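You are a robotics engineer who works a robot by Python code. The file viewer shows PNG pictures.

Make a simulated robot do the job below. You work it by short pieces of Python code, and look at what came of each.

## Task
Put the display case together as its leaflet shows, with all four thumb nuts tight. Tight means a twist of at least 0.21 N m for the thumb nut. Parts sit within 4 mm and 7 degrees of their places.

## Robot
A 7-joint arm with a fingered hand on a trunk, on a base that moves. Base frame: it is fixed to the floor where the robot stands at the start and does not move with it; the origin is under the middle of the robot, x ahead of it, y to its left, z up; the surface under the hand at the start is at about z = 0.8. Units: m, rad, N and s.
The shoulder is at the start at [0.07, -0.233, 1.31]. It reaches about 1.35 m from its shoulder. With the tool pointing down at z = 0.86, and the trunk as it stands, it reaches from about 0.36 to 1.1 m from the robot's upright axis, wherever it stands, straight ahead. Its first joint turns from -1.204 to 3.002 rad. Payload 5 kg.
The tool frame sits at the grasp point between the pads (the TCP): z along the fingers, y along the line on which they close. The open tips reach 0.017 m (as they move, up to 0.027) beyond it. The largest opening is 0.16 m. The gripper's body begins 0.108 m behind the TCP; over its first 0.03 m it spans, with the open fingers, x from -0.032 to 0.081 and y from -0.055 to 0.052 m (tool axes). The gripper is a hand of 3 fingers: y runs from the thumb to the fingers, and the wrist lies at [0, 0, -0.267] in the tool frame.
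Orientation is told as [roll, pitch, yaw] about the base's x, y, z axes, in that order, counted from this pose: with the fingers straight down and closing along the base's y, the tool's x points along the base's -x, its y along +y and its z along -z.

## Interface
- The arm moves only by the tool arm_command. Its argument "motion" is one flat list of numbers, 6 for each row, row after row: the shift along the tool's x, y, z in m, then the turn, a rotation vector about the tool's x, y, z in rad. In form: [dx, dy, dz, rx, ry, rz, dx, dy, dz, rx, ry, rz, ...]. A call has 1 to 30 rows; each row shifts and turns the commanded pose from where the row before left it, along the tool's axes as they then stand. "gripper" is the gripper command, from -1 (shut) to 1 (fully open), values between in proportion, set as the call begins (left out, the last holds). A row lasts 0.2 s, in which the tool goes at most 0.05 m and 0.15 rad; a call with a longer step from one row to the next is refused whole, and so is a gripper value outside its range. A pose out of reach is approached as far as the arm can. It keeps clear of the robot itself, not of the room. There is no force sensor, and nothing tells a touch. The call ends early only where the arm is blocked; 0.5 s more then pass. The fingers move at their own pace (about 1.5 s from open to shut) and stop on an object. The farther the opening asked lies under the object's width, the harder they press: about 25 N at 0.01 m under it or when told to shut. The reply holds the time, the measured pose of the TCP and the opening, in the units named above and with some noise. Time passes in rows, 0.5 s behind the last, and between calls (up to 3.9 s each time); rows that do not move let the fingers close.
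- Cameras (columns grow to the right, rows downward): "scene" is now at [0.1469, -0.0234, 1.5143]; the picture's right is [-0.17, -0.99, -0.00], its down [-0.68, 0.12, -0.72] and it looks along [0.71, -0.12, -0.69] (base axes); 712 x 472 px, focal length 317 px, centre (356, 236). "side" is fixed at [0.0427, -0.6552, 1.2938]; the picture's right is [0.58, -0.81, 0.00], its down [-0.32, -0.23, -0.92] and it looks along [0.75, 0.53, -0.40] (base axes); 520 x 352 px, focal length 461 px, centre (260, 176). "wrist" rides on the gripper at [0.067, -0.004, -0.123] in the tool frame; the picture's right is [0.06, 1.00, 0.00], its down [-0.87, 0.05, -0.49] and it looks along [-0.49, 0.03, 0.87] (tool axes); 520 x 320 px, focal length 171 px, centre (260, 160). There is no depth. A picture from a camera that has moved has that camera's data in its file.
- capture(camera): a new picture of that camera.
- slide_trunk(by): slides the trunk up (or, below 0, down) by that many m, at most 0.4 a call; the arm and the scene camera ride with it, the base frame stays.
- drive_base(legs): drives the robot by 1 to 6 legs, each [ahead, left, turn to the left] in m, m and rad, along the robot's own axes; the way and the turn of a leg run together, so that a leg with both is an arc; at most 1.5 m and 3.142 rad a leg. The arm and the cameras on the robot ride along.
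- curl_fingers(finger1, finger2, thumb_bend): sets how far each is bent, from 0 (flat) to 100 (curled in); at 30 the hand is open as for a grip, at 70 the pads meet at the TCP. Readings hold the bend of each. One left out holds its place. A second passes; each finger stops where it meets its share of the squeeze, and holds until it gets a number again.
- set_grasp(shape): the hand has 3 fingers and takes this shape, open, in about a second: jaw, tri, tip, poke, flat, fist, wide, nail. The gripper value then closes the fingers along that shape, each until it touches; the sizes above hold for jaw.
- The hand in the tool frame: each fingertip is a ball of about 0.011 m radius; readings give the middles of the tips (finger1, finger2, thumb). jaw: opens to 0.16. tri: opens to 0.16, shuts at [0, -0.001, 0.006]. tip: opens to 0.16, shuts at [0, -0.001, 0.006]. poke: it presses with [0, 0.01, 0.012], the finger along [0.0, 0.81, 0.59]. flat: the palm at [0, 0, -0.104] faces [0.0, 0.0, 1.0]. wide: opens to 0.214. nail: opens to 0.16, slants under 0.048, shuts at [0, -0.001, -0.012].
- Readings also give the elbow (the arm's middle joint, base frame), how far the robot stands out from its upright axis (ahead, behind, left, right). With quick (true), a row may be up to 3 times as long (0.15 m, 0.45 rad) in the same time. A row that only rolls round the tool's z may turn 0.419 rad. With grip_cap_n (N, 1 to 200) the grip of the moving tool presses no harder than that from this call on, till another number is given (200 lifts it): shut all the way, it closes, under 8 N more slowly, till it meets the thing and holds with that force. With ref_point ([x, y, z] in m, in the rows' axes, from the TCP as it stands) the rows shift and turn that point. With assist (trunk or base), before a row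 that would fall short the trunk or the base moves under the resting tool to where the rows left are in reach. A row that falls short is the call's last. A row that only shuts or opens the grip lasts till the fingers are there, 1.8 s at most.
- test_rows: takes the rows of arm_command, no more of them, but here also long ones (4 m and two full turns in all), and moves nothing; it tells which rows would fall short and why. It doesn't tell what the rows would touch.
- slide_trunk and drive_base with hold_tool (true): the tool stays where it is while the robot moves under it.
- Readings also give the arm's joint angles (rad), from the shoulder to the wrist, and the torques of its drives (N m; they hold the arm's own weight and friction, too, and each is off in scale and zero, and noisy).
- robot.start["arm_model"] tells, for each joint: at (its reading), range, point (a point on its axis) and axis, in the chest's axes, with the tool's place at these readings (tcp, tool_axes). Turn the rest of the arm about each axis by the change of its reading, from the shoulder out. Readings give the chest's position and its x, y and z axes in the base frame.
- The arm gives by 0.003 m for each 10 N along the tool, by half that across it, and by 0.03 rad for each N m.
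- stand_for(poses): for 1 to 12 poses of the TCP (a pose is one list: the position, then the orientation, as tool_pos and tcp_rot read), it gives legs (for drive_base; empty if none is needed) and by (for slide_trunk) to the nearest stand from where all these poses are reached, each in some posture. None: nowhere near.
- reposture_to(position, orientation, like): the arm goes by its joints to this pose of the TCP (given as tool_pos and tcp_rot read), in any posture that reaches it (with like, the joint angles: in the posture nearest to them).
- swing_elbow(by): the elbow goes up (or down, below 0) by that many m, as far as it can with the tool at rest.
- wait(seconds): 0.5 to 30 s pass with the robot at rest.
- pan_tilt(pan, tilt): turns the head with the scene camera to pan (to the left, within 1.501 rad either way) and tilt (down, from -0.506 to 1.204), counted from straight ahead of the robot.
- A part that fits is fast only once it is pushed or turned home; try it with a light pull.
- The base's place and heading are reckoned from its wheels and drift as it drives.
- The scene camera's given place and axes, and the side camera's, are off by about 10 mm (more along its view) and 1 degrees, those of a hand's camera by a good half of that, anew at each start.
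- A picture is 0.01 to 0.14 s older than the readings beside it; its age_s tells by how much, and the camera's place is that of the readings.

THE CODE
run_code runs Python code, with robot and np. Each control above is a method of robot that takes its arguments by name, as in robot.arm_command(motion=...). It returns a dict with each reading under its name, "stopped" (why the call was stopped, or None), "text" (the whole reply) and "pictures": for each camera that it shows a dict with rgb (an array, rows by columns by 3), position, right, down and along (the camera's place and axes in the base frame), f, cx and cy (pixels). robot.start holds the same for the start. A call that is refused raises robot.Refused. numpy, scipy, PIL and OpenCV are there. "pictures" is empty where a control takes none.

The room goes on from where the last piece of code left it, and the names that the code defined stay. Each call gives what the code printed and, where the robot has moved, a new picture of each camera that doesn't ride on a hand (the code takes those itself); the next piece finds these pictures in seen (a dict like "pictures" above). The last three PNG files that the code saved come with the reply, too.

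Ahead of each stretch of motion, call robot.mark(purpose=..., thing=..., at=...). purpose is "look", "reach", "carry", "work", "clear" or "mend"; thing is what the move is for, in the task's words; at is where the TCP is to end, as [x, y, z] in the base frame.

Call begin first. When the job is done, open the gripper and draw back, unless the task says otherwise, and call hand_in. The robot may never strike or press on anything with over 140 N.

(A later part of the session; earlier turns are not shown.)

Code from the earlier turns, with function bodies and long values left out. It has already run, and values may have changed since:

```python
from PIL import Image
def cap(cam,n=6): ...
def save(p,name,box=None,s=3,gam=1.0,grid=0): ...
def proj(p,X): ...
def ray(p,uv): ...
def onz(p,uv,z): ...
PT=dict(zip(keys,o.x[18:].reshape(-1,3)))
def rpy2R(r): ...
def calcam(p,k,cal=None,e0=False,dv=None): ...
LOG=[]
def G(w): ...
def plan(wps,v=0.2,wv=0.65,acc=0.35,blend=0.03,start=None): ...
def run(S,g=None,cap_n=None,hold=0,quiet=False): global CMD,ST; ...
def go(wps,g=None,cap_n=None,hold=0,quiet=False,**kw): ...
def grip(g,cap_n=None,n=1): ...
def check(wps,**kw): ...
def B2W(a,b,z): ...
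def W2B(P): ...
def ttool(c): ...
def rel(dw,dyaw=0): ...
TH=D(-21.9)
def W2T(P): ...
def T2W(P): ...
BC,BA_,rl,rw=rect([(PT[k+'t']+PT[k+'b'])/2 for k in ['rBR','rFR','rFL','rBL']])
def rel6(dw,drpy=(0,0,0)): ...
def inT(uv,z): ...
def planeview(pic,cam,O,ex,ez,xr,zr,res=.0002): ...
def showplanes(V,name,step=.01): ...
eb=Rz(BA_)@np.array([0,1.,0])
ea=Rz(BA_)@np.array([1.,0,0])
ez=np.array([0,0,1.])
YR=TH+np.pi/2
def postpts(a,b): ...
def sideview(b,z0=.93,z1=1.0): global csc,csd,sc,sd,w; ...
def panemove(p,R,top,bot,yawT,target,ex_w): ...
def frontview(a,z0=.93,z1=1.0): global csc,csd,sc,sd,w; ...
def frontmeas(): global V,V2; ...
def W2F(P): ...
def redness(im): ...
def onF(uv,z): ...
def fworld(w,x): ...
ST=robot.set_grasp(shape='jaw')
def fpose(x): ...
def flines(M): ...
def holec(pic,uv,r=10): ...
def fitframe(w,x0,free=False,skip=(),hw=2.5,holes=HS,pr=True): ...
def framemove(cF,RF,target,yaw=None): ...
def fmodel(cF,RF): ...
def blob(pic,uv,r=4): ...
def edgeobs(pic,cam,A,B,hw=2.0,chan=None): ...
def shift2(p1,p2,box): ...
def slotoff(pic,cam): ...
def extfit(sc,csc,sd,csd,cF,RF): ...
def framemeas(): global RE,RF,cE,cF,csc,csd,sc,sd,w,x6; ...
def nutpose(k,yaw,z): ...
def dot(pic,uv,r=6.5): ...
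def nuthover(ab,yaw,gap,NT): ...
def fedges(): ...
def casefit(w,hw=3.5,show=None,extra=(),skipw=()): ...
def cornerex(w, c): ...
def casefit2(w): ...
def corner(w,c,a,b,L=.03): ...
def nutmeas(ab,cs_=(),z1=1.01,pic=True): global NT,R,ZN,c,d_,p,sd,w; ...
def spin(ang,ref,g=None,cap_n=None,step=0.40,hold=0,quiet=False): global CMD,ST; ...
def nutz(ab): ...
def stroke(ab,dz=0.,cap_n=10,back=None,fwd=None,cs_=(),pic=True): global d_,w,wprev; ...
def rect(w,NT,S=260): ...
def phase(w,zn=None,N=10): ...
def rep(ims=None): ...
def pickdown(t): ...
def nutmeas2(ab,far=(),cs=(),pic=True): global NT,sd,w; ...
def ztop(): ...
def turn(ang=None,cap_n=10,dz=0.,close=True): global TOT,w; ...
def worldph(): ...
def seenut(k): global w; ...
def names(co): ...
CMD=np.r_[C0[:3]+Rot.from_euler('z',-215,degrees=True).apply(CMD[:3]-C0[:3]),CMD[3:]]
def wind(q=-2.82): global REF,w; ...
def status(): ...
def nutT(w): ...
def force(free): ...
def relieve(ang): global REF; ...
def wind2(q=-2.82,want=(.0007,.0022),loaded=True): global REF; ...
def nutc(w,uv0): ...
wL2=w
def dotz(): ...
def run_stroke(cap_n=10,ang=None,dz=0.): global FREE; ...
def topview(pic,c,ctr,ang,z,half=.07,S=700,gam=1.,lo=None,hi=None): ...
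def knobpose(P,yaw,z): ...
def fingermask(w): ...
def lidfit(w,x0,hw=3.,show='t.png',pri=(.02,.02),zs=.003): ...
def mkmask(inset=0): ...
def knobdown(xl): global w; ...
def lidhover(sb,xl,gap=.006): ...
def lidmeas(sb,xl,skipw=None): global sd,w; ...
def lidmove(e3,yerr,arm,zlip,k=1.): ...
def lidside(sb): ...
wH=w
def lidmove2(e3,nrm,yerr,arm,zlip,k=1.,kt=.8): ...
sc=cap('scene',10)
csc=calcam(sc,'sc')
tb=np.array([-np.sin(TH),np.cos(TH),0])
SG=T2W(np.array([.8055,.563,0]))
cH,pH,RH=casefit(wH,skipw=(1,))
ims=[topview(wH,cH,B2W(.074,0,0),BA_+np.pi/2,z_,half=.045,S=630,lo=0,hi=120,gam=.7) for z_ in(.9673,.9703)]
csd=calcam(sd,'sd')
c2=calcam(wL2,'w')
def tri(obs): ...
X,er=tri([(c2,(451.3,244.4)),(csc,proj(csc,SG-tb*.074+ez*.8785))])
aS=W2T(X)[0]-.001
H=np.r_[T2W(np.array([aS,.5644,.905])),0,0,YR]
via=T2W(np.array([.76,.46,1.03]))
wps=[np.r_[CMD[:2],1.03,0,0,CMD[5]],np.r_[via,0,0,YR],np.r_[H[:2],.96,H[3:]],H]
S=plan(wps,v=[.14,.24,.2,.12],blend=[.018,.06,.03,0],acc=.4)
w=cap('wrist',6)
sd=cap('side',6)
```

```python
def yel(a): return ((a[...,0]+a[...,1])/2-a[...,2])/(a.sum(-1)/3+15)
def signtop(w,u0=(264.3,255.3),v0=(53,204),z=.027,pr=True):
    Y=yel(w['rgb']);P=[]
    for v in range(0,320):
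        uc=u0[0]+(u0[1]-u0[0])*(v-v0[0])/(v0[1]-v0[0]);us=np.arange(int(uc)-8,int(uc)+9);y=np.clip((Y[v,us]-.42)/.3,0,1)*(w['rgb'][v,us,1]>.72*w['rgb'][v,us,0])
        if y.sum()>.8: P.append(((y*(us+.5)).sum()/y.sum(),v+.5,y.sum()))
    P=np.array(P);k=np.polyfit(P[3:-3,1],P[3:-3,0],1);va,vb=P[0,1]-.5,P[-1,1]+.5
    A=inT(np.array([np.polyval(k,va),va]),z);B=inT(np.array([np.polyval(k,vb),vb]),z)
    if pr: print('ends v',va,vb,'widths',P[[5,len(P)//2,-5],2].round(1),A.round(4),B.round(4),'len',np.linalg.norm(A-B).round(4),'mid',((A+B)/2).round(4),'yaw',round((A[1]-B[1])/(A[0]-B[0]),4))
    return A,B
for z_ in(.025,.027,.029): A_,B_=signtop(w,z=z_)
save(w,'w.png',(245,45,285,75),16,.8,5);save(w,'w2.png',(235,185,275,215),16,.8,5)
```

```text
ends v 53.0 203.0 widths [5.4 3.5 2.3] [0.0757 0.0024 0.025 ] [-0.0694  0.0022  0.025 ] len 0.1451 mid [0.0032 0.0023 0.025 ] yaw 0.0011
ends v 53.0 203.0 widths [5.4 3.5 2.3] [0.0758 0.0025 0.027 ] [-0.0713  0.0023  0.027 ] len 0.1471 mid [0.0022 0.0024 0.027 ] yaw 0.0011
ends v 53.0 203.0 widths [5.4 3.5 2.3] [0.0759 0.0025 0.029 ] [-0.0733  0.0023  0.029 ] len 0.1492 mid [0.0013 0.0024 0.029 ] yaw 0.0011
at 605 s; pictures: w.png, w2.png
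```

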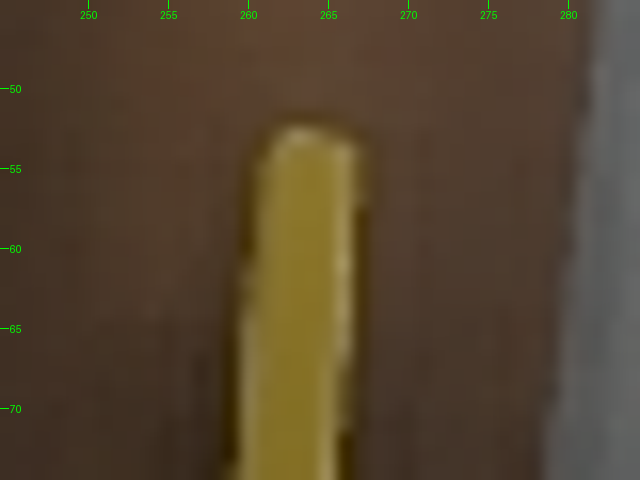

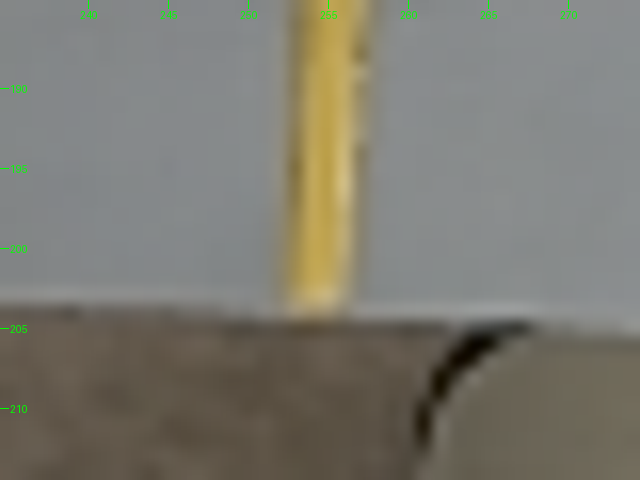

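```python
d=rpy2R(CMD[3:])@np.array([.0012,.0024,.0345])
go([rel6(d)],g=G(.018),v=.08)
w=cap('wrist',6);A_,B_=signtop(w,u0=(264.3,255.3),v0=(53,204),z=-.007);print(ST['fingertips'])
assert abs((A_[1]+B_[1])/2)<.003
grip(-1,10,4);print(ST['fingertips'])
w=cap('wrist',6);save(w,'w.png',(200,30,320,260),4,.8,10);A_,B_=signtop(w,z=-.007)
```

```text
t 606.4 pos [0.9568 0.2251 0.8709] rpy [ 0.  -0.4 68.1] err mm [2.3 1.8 0.4] mrad [ 0. -7.  0.] w 0.0162 stop None
   q [ 1.78  0.15 -2.06  1.56 -1.11  0.21 -0.19] tq [64.84, 2.23, 12.66, -3.67, 0.01, -0.3, 0.04] chest z 1.3107
ends v 55.0 232.0 widths [7.5 4.3 4.8] [ 0.0735 -0.0002 -0.007 ] [-0.0777 -0.0005 -0.007 ] len 0.1512 mid [-0.0021 -0.0004 -0.007 ] yaw 0.002
[[0.015, 0.0188, 0.0058], [-0.0146, 0.0193, 0.0066], [-0.0004, -0.0199, 0.0048]]
t 607.8 pos [0.9575 0.2237 0.8713] rpy [ 0.  -0.3 68.2] err mm [3.  0.4 0.8] mrad [ 0. -5.  1.] w 0.0 stop None
   q [ 1.78  0.15 -2.06  1.56 -1.11  0.21 -0.19] tq [65.34, 1.66, 13.76, -4.34, -0.01, -0.11, -0.07] chest z 1.3106
[[0.015, 0.0109, 0.006], [-0.0144, 0.0109, 0.0055], [0.0001, -0.0108, 0.0049]]
ends v 54.0 233.0 widths [7.  5.5 4.8] [ 0.074  -0.0002 -0.007 ] [-0.0793 -0.0006 -0.007 ] len 0.1532 mid [-0.0027 -0.0004 -0.007 ] yaw 0.003
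at 608 s; pictures: scene, side, w.png
```

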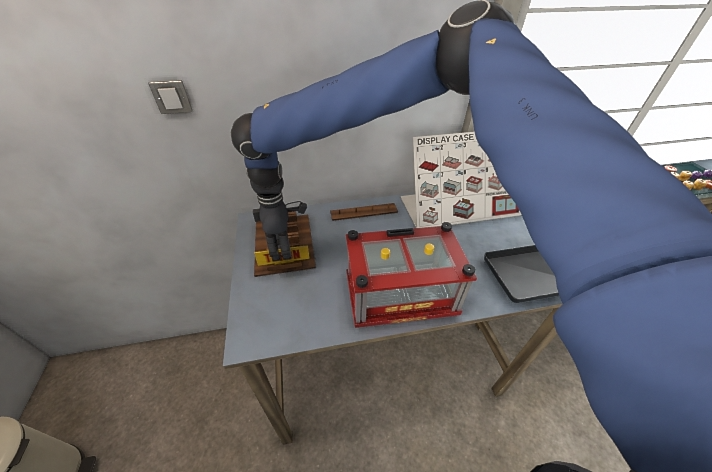

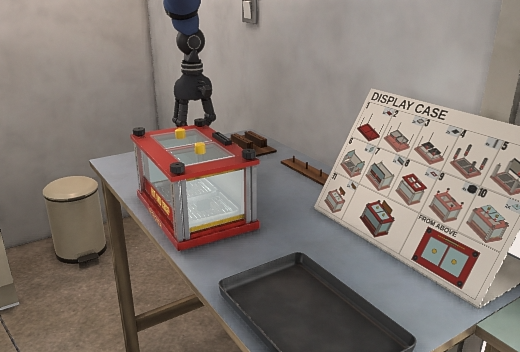

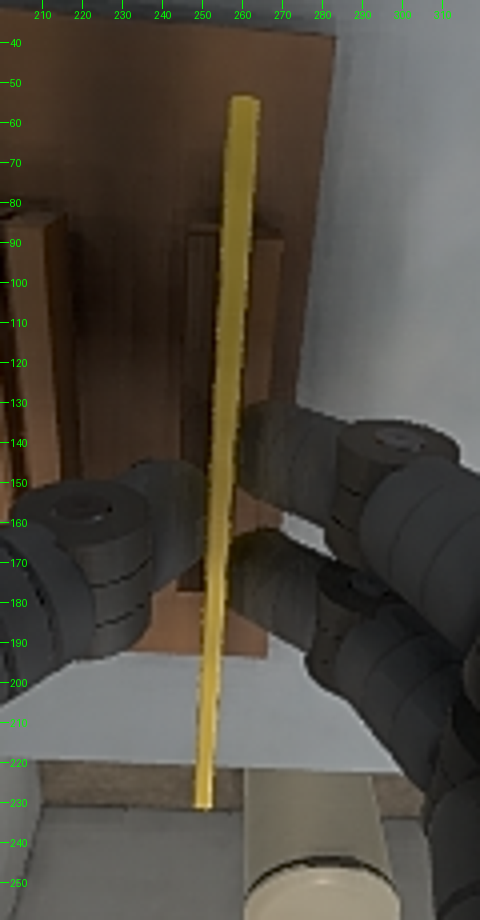

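```python
yS=BA_+np.pi/2;Hh=np.r_[B2W(.075,-.0004,1.048)-[.0035,-.002,0],.03,0,yS]
wps=[rel((0,0,.03)),rel((0,0,1.075-CMD[2])),np.r_[Hh[:2],1.075,Hh[3:]],Hh]
check(wps)
S=plan(wps,v=[.05,.18,.2,.07],blend=[.005,.07,.018,0],acc=.35);print(np.array([W2B(s[:3]) for s in S]).round(3))
robot.mark(purpose='carry',thing='sign',at=[float(x) for x in np.r_[Hh[:2],1.021]])
run(S)
w=cap('wrist',6);save(w,'w.png',None,2,.8)
sd=cap('side',8);save(sd,'sd.png',(180,60,270,170),9,.8)
sc=cap('scene',8);save(sc,'sc.png',(355,175,445,255),11,.8)
```

```text
17 rows; every row is in reach
[[ 0.135  0.319  0.87 ]
 [ 0.135  0.319  0.877]
 [ 0.135  0.319  0.887]
 [ 0.135  0.319  0.896]
 [ 0.135  0.319  0.913]
 [ 0.135  0.319  0.942]
 [ 0.135  0.319  0.976]
 [ 0.135  0.319  1.011]
 [ 0.134  0.311  1.045]
 [ 0.128  0.285  1.069]
 [ 0.121  0.249  1.075]
 [ 0.114  0.212  1.075]
 [ 0.106  0.175  1.075]
 [ 0.099  0.137  1.075]
 [ 0.091  0.1    1.075]
 [ 0.084  0.062  1.075]
 [ 0.076  0.026  1.075]
 [ 0.071  0.002  1.07 ]
 [ 0.071 -0.     1.055]
 [ 0.071 -0.     1.048]]
t 612.4 pos [ 0.7613 -0.0393  1.0492] rpy [ 1.5  0.  64.5] err mm [ 1.5 -1.7  1.2] mrad [-4.  0. -3.] w 0.0 stop None
   q [ 2.14  0.7  -2.17  1.96 -1.23  0.34 -0.34] tq [51.11, -9.38, 12.84, -5.32, 0.03, -0.13, -0.05] chest z 1.3094
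at 612 s; pictures: scene, side, w.png, sd.png, sc.png
```

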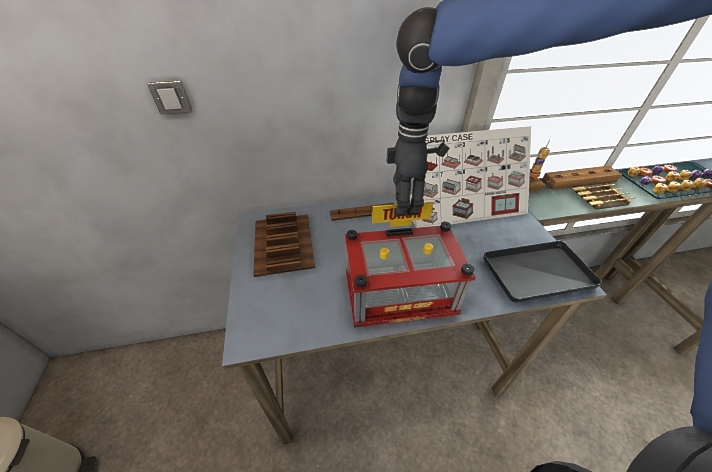

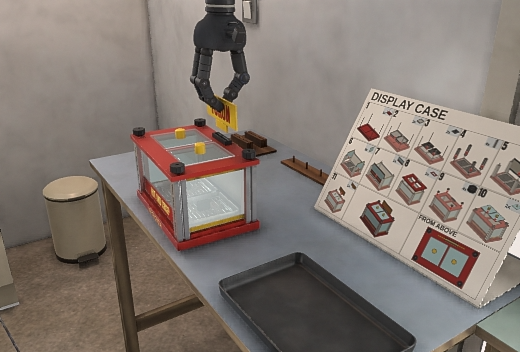

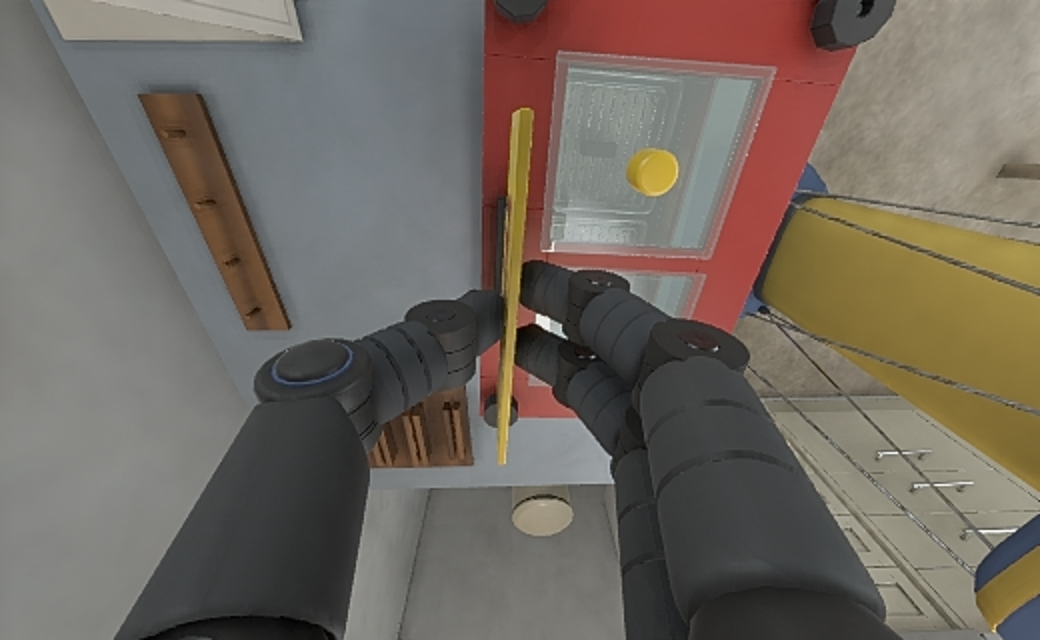

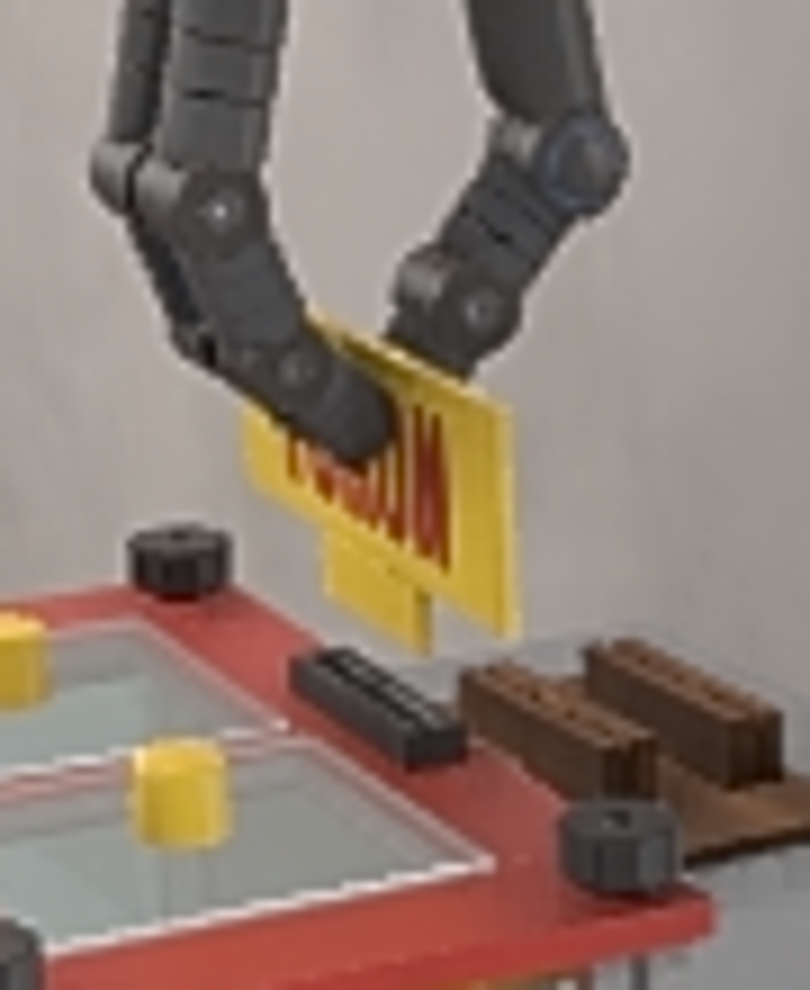

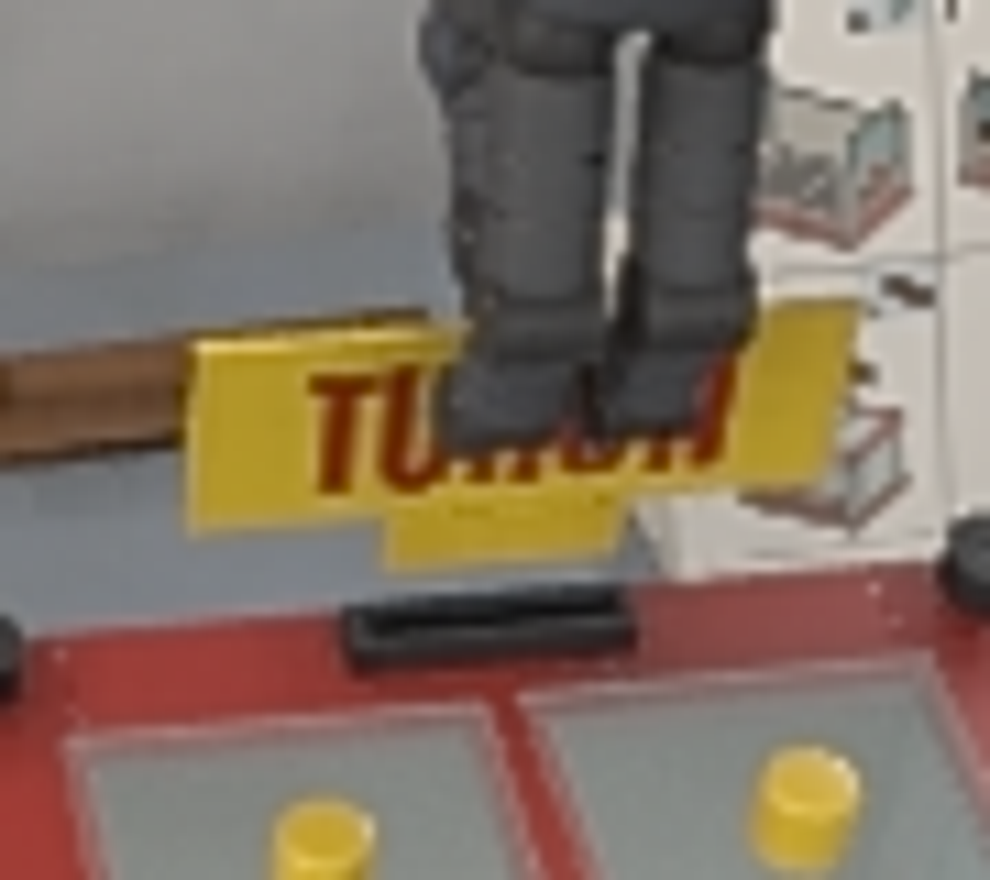

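```python
def signviews(z1=1.07):
    global w,sd,sc,csc,csd
    w=cap('wrist',8);sd=cap('side',8);sc=cap('scene',10);csc=calcam(sc,'sc');csd=calcam(sd,'sd')
    save(w,'w.png',(240,45,280,150),10,.7,5)
    showplanes([planeview(sc,csc,B2W(.075,0,0),-eb,ez,(-.1,.1),(.955,z1)),planeview(sd,csd,B2W(.075,0,0),-eb,ez,(-.1,.1),(.955,z1))],'s.png')
    showplanes([planeview(sd,csd,B2W(0,-.027,0),ea,ez,(.04,.12),(.955,z1),.00012)],'s1.png')
signviews()
```

```text
at 612 s; pictures: w.png, s.png, s1.png
```

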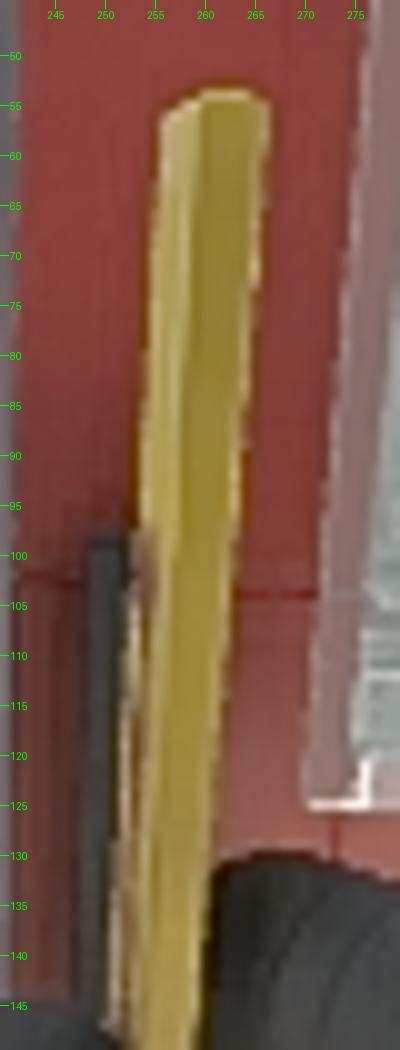

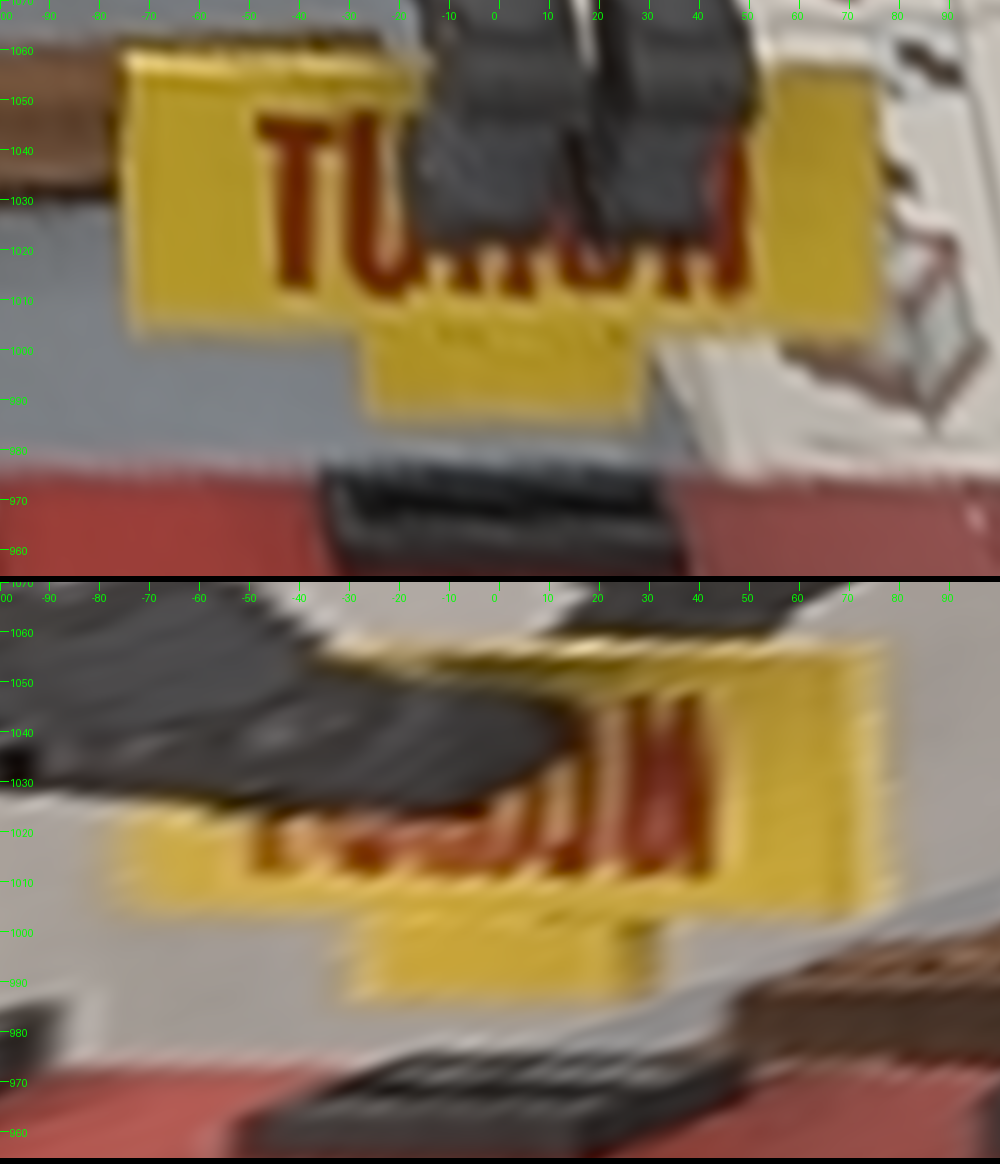

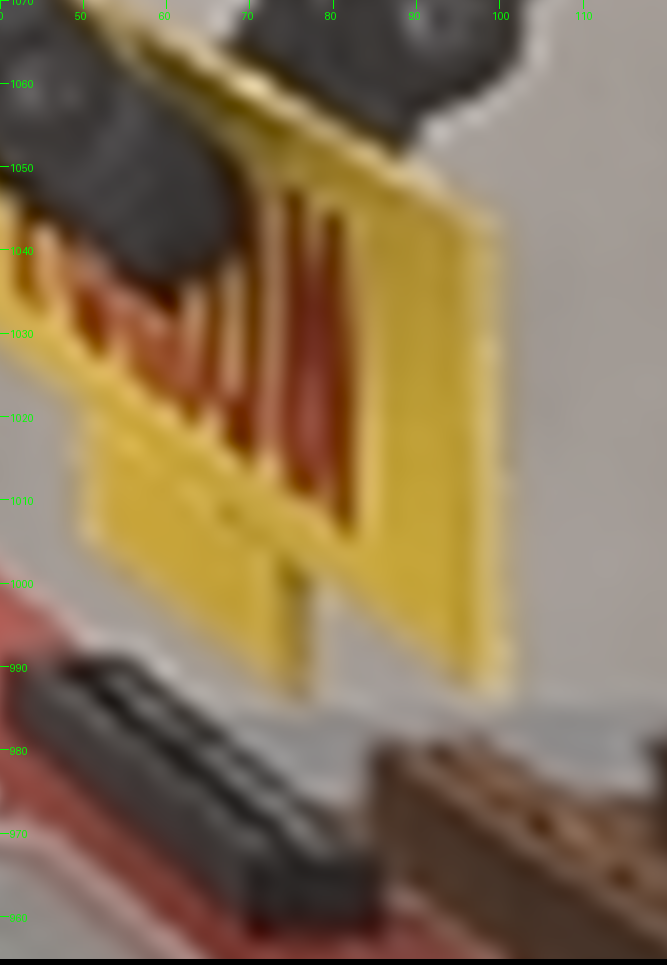

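```python
ZPRI=None;c,p,R=casefit(w,skipw=(-1,1),show='w2.png')
for nm,uv,z_ in(('top thumb side',(259.6,54.3),-.008),('top finger side',(266.4,54.5),-.008),('bottom thumb side',(255.4,56),.047),('bottom thumb side2',(253.4,96),.047),('tab thumb side',(252.4,104),.064),('tab thumb side 2',(250.2,145),.064)):
    t_=inT(np.array(uv),z_);print(nm,t_.round(4),W2B(p+R@t_).round(4))
for nm,uv in(('holder back edge',(248.3,100)),('holder back edge',(246.5,140)),('holder near end',(250,98))): print(nm,W2B(onz(c,np.array(uv),.9703)).round(4))
A_,B_=signtop(w,z=-.008);print(W2B(p+R@A_),W2B(p+R@B_))
save(w,'w.png',(235,190,275,245),14,.7,5)
```

```text
casefit n 19 rms 0.09 shift [ 1.2 -0.8  0.8] rot [ 3.6  1.7 -4.5] sd [0.9 1.3 1. ] tool [  74.4   -2.1 1050. ] real-cmd [ 2.2 -3.3  2. ]
top thumb side [ 0.0737 -0.001  -0.008 ] [ 0.0758 -0.0758  1.0583]
top finger side [ 0.0739  0.0028 -0.008 ] [ 0.0721 -0.0759  1.0584]
bottom thumb side [ 0.074  -0.0044  0.047 ] [ 0.0779 -0.0762  1.0032]
bottom thumb side2 [ 0.0423 -0.0046  0.047 ] [ 0.0781 -0.0446  1.0031]
tab thumb side [ 0.0315 -0.0057  0.064 ] [ 0.0787 -0.0338  0.986 ]
tab thumb side 2 [-0.0155 -0.0063  0.064 ] [0.0792 0.0131 0.9858]
holder back edge [ 0.0834 -0.0346  0.9703]
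holder back edge [0.0841 0.0137 0.9703]
holder near end [ 0.0816 -0.0369  0.9703]
ends v 54.0 231.0 widths [7.1 5.5 2.2] [ 0.074   0.0004 -0.008 ] [-0.0749 -0.0007 -0.008 ] len 0.1489 mid [-0.0005 -0.0002 -0.008 ] yaw 0.0073
[ 0.0744 -0.076   1.0583] [0.0751 0.0729 1.0577]
at 612 s; pictures: w2.png, w.png
```

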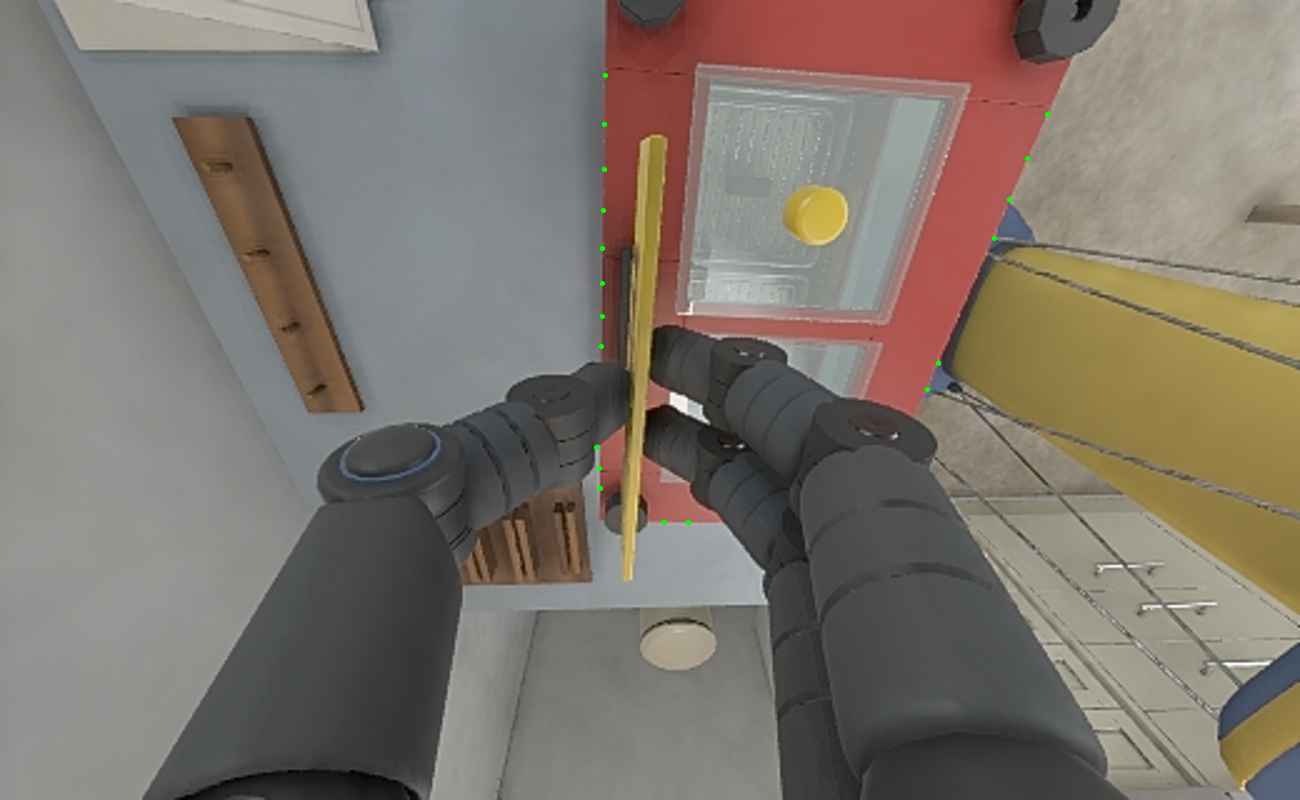

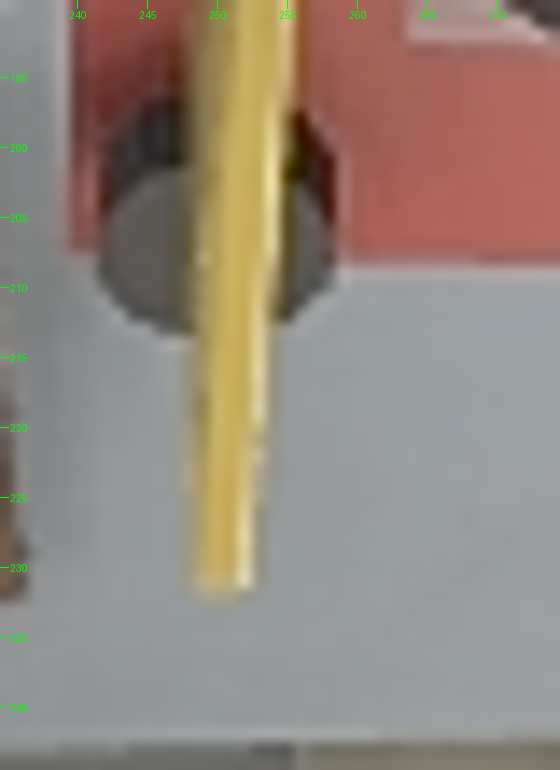

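```python
TOPs=np.array([-.0008,.0003,-.008]);BOTs=np.array([-.0008,-.0039,.064])
tg=panemove(p,R,TOPs,BOTs,.006,B2W(.076,-.0016,.9728),-eb);print(tg,CMD)
tg[4]=CMD[4]
go([tg],v=.04)
signviews(1.06);c,p,R=casefit(w,skipw=(-1,1));print(W2B(p+R@BOTs),W2B(p+R@TOPs))
```

```text
bottom now [ 0.0768 -0.0015  0.986 ] rv [0.0183 0.0297 0.0029] shift [-0.0007  0.0003 -0.0132]
[ 0.7609 -0.0385  1.0349  0.0647 -0.0039  1.1314] [ 0.7598 -0.0376  1.048   0.03    0.      1.1286]
t 613.9 pos [ 0.7639 -0.0398  1.0373] rpy [ 3.6  0.1 64.6] err mm [ 3.  -1.3  2.4] mrad [-3.  2. -4.] w 0.0 stop None
   q [ 2.13  0.68 -2.18  1.93 -1.22  0.36 -0.36] tq [52.43, -8.18, 12.69, -4.73, -0.16, -0.07, 0.06] chest z 1.3112
casefit n 17 rms 0.05 shift [ 0.4 -0.9  2. ] rot [ 2.2  1.9 -3.1] sd [0.8 1.2 1.1] tool [  76.7   -1.8 1037.1] real-cmd [ 3.2 -3.1  2.3]
[ 0.0766 -0.0012  0.973 ] [ 0.0769 -0.001   1.0451]
at 614 s; pictures: scene, side, w.png, s.png, s1.png
```

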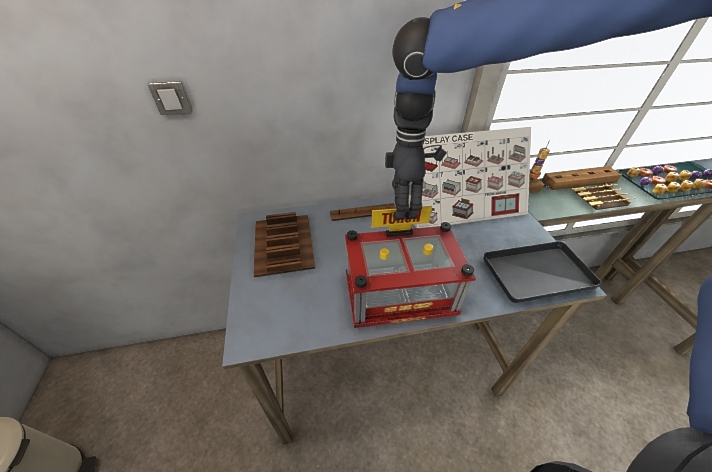

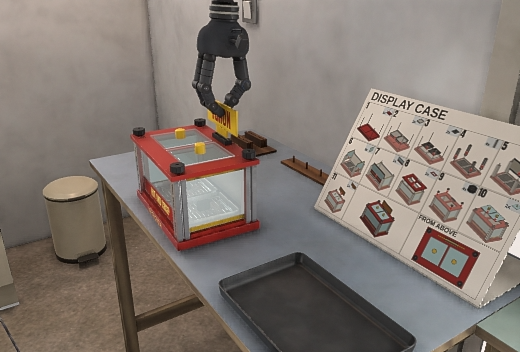

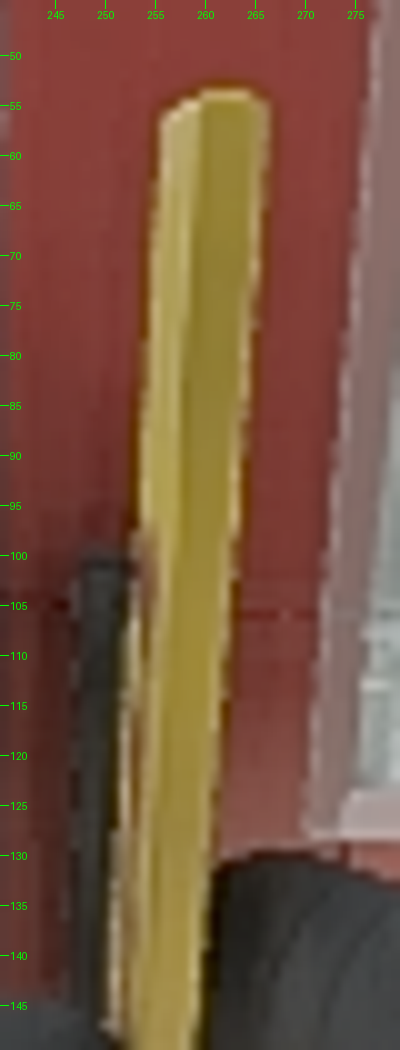

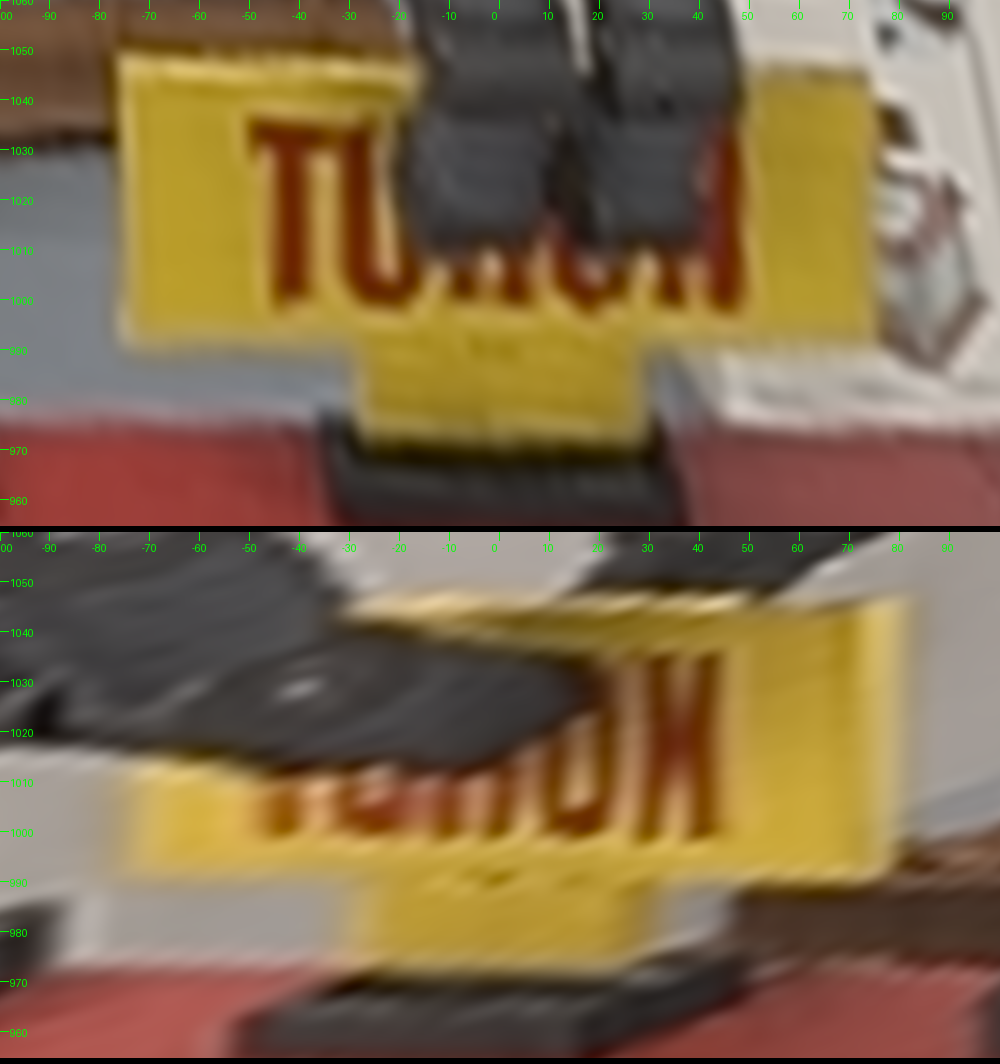

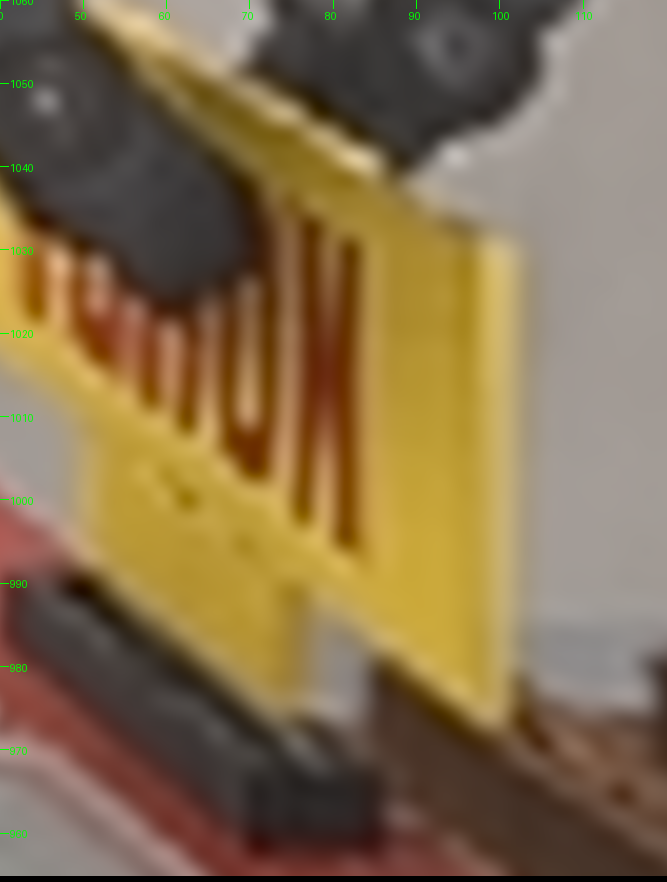

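```python
FREE=np.array(ST['joint torques']);w1=w
go([rel((0,0,-.008))],v=.02);F=force(FREE);print(F)
w=cap('wrist',6);sh=shift2(w1,w,(250,48,272,96));print('sign moved in hand px',sh);A_,B_=signtop(w,z=-.008)
if abs(F[2])<6 and np.abs(sh).max()<1.2:
    go([rel((0,0,-.0105))],v=.025);F=force(FREE);print(F)
signviews(1.05);c,p,R=casefit(w,skipw=(-1,1));print(W2B(p+R@BOTs),W2B(p+R@TOPs));A_,B_=signtop(w,z=-.008)
```

```text
t 614.8 pos [ 0.7627 -0.0387  1.0296] rpy [ 3.6  0.1 64.6] err mm [ 1.8 -0.2  2.7] mrad [-3.  2. -4.] w 0.0 stop None
   q [ 2.12  0.68 -2.18  1.94 -1.22  0.35 -0.35] tq [52.4, -7.82, 12.86, -4.73, -0.09, -0.12, 0.02] chest z 1.3112
[ 0.2443  0.015  -0.0603]
sign moved in hand px [ 0.0258 -0.0054]
ends v 54.0 231.0 widths [8.2 7.1 2.4] [ 0.074   0.0003 -0.008 ] [-0.0749 -0.0007 -0.008 ] len 0.1489 mid [-0.0005 -0.0002 -0.008 ] yaw 0.007
t 615.9 pos [ 0.7629 -0.0379  1.0181] rpy [ 3.6  0.1 64.6] err mm [2.  0.6 1.7] mrad [-3.  2. -4.] w 0.0 stop None
   q [ 2.1   0.68 -2.19  1.94 -1.21  0.34 -0.35] tq [52.79, -8.67, 12.03, -5.31, 0.0, -0.19, -0.06] chest z 1.3112
[ 0.6994 -0.1318 -0.5923]
casefit n 18 rms 0.09 shift [-0.5 -1.1  2.4] rot [ 1.1  2.  -3.3] sd [0.8 1.  1. ] tool [  75.6   -1.1 1018.4] real-cmd [ 2.6 -2.   2. ]
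[ 0.0756 -0.0005  0.9543] [ 0.0758 -0.0003  1.0264]
ends v 54.0 231.0 widths [8.2 5.6 3.3] [ 0.074   0.0003 -0.008 ] [-0.0749 -0.0006 -0.008 ] len 0.1489 mid [-0.0005 -0.0001 -0.008 ] yaw 0.0062
at 616 s; pictures: scene, side, w.png, s.png, s1.png
```

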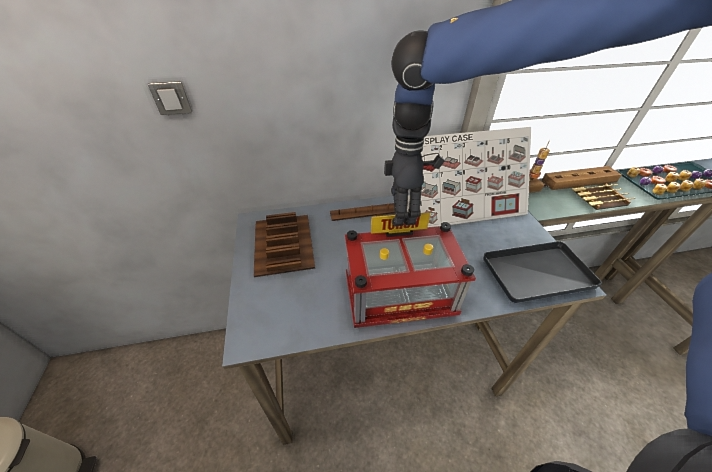

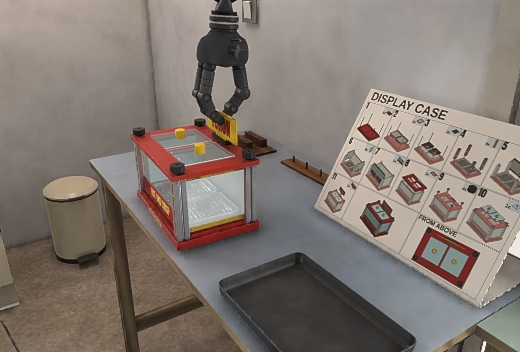

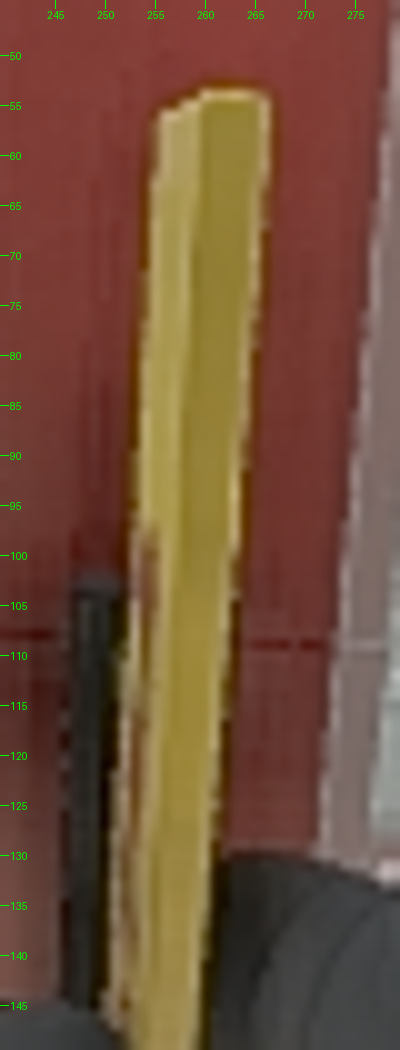

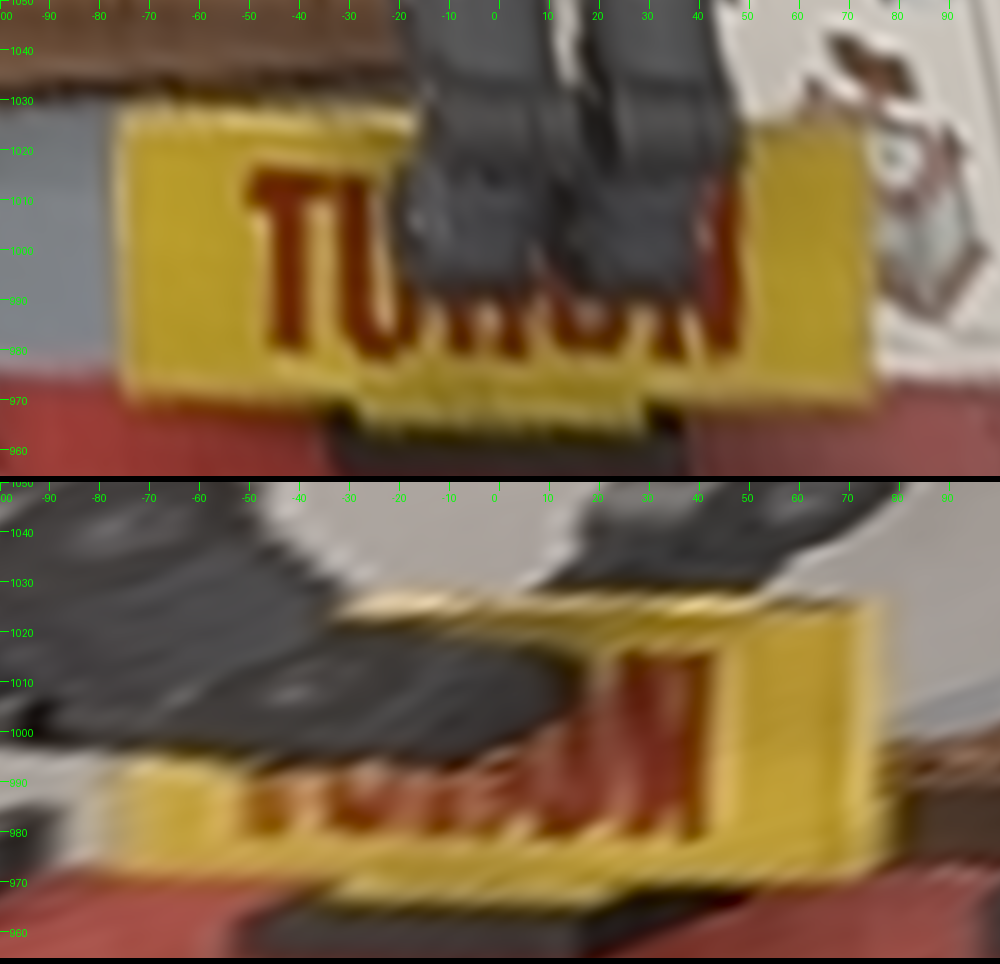

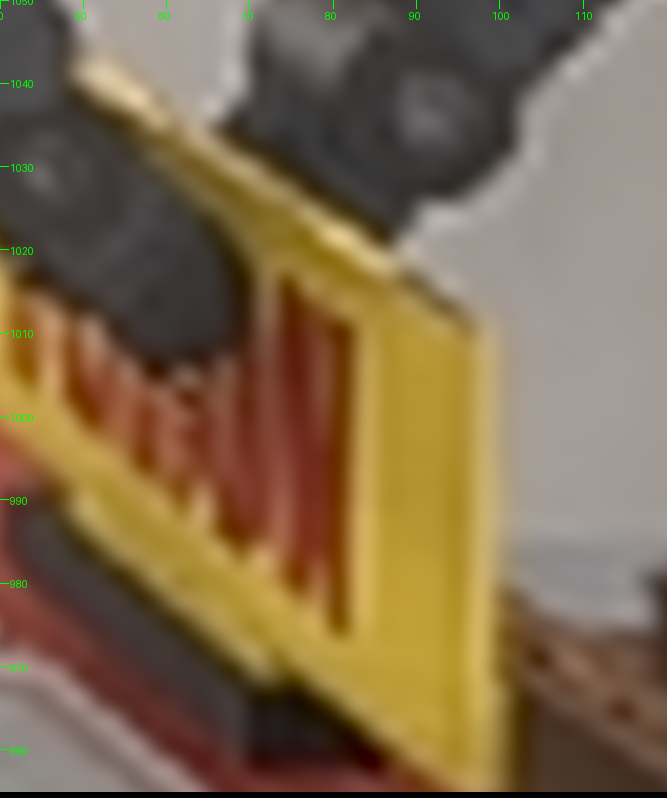

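```python
go([rel((0,0,-.003))],v=.012);F=force(FREE);print(F)
signviews(1.05);c,p,R=casefit(w,skipw=(-1,1));print(W2B(p+R@BOTs),W2B(p+R@TOPs));A_,B_=signtop(w,z=-.008)
```

```text
t 616.6 pos [ 0.7631 -0.038   1.0145] rpy [ 3.6  0.1 64.6] err mm [2.2 0.5 1.1] mrad [-3.  2. -4.] w 0.0 stop None
   q [ 2.1   0.68 -2.19  1.94 -1.2   0.34 -0.35] tq [51.49, -7.65, 11.93, -4.9, 0.02, -0.29, 0.04] chest z 1.3112
[ 0.826  -0.2533 -2.1204]
casefit n 19 rms 0.07 shift [-0.5 -2.1  1.6] rot [ 1.3  2.3 -5.4] sd [0.9 1.  1.1] tool [  75.5   -1.3 1016.5] real-cmd [ 2.4 -2.1  3.1]
[ 0.0755 -0.0006  0.9524] [ 0.0757 -0.0005  1.0245]
ends v 54.0 231.0 widths [7.8 5.9 4.1] [ 0.0739  0.0002 -0.008 ] [-0.0749 -0.0005 -0.008 ] len 0.1489 mid [-0.0005 -0.0002 -0.008 ] yaw 0.0041
at 617 s; pictures: scene, side, w.png, s.png, s1.png
```

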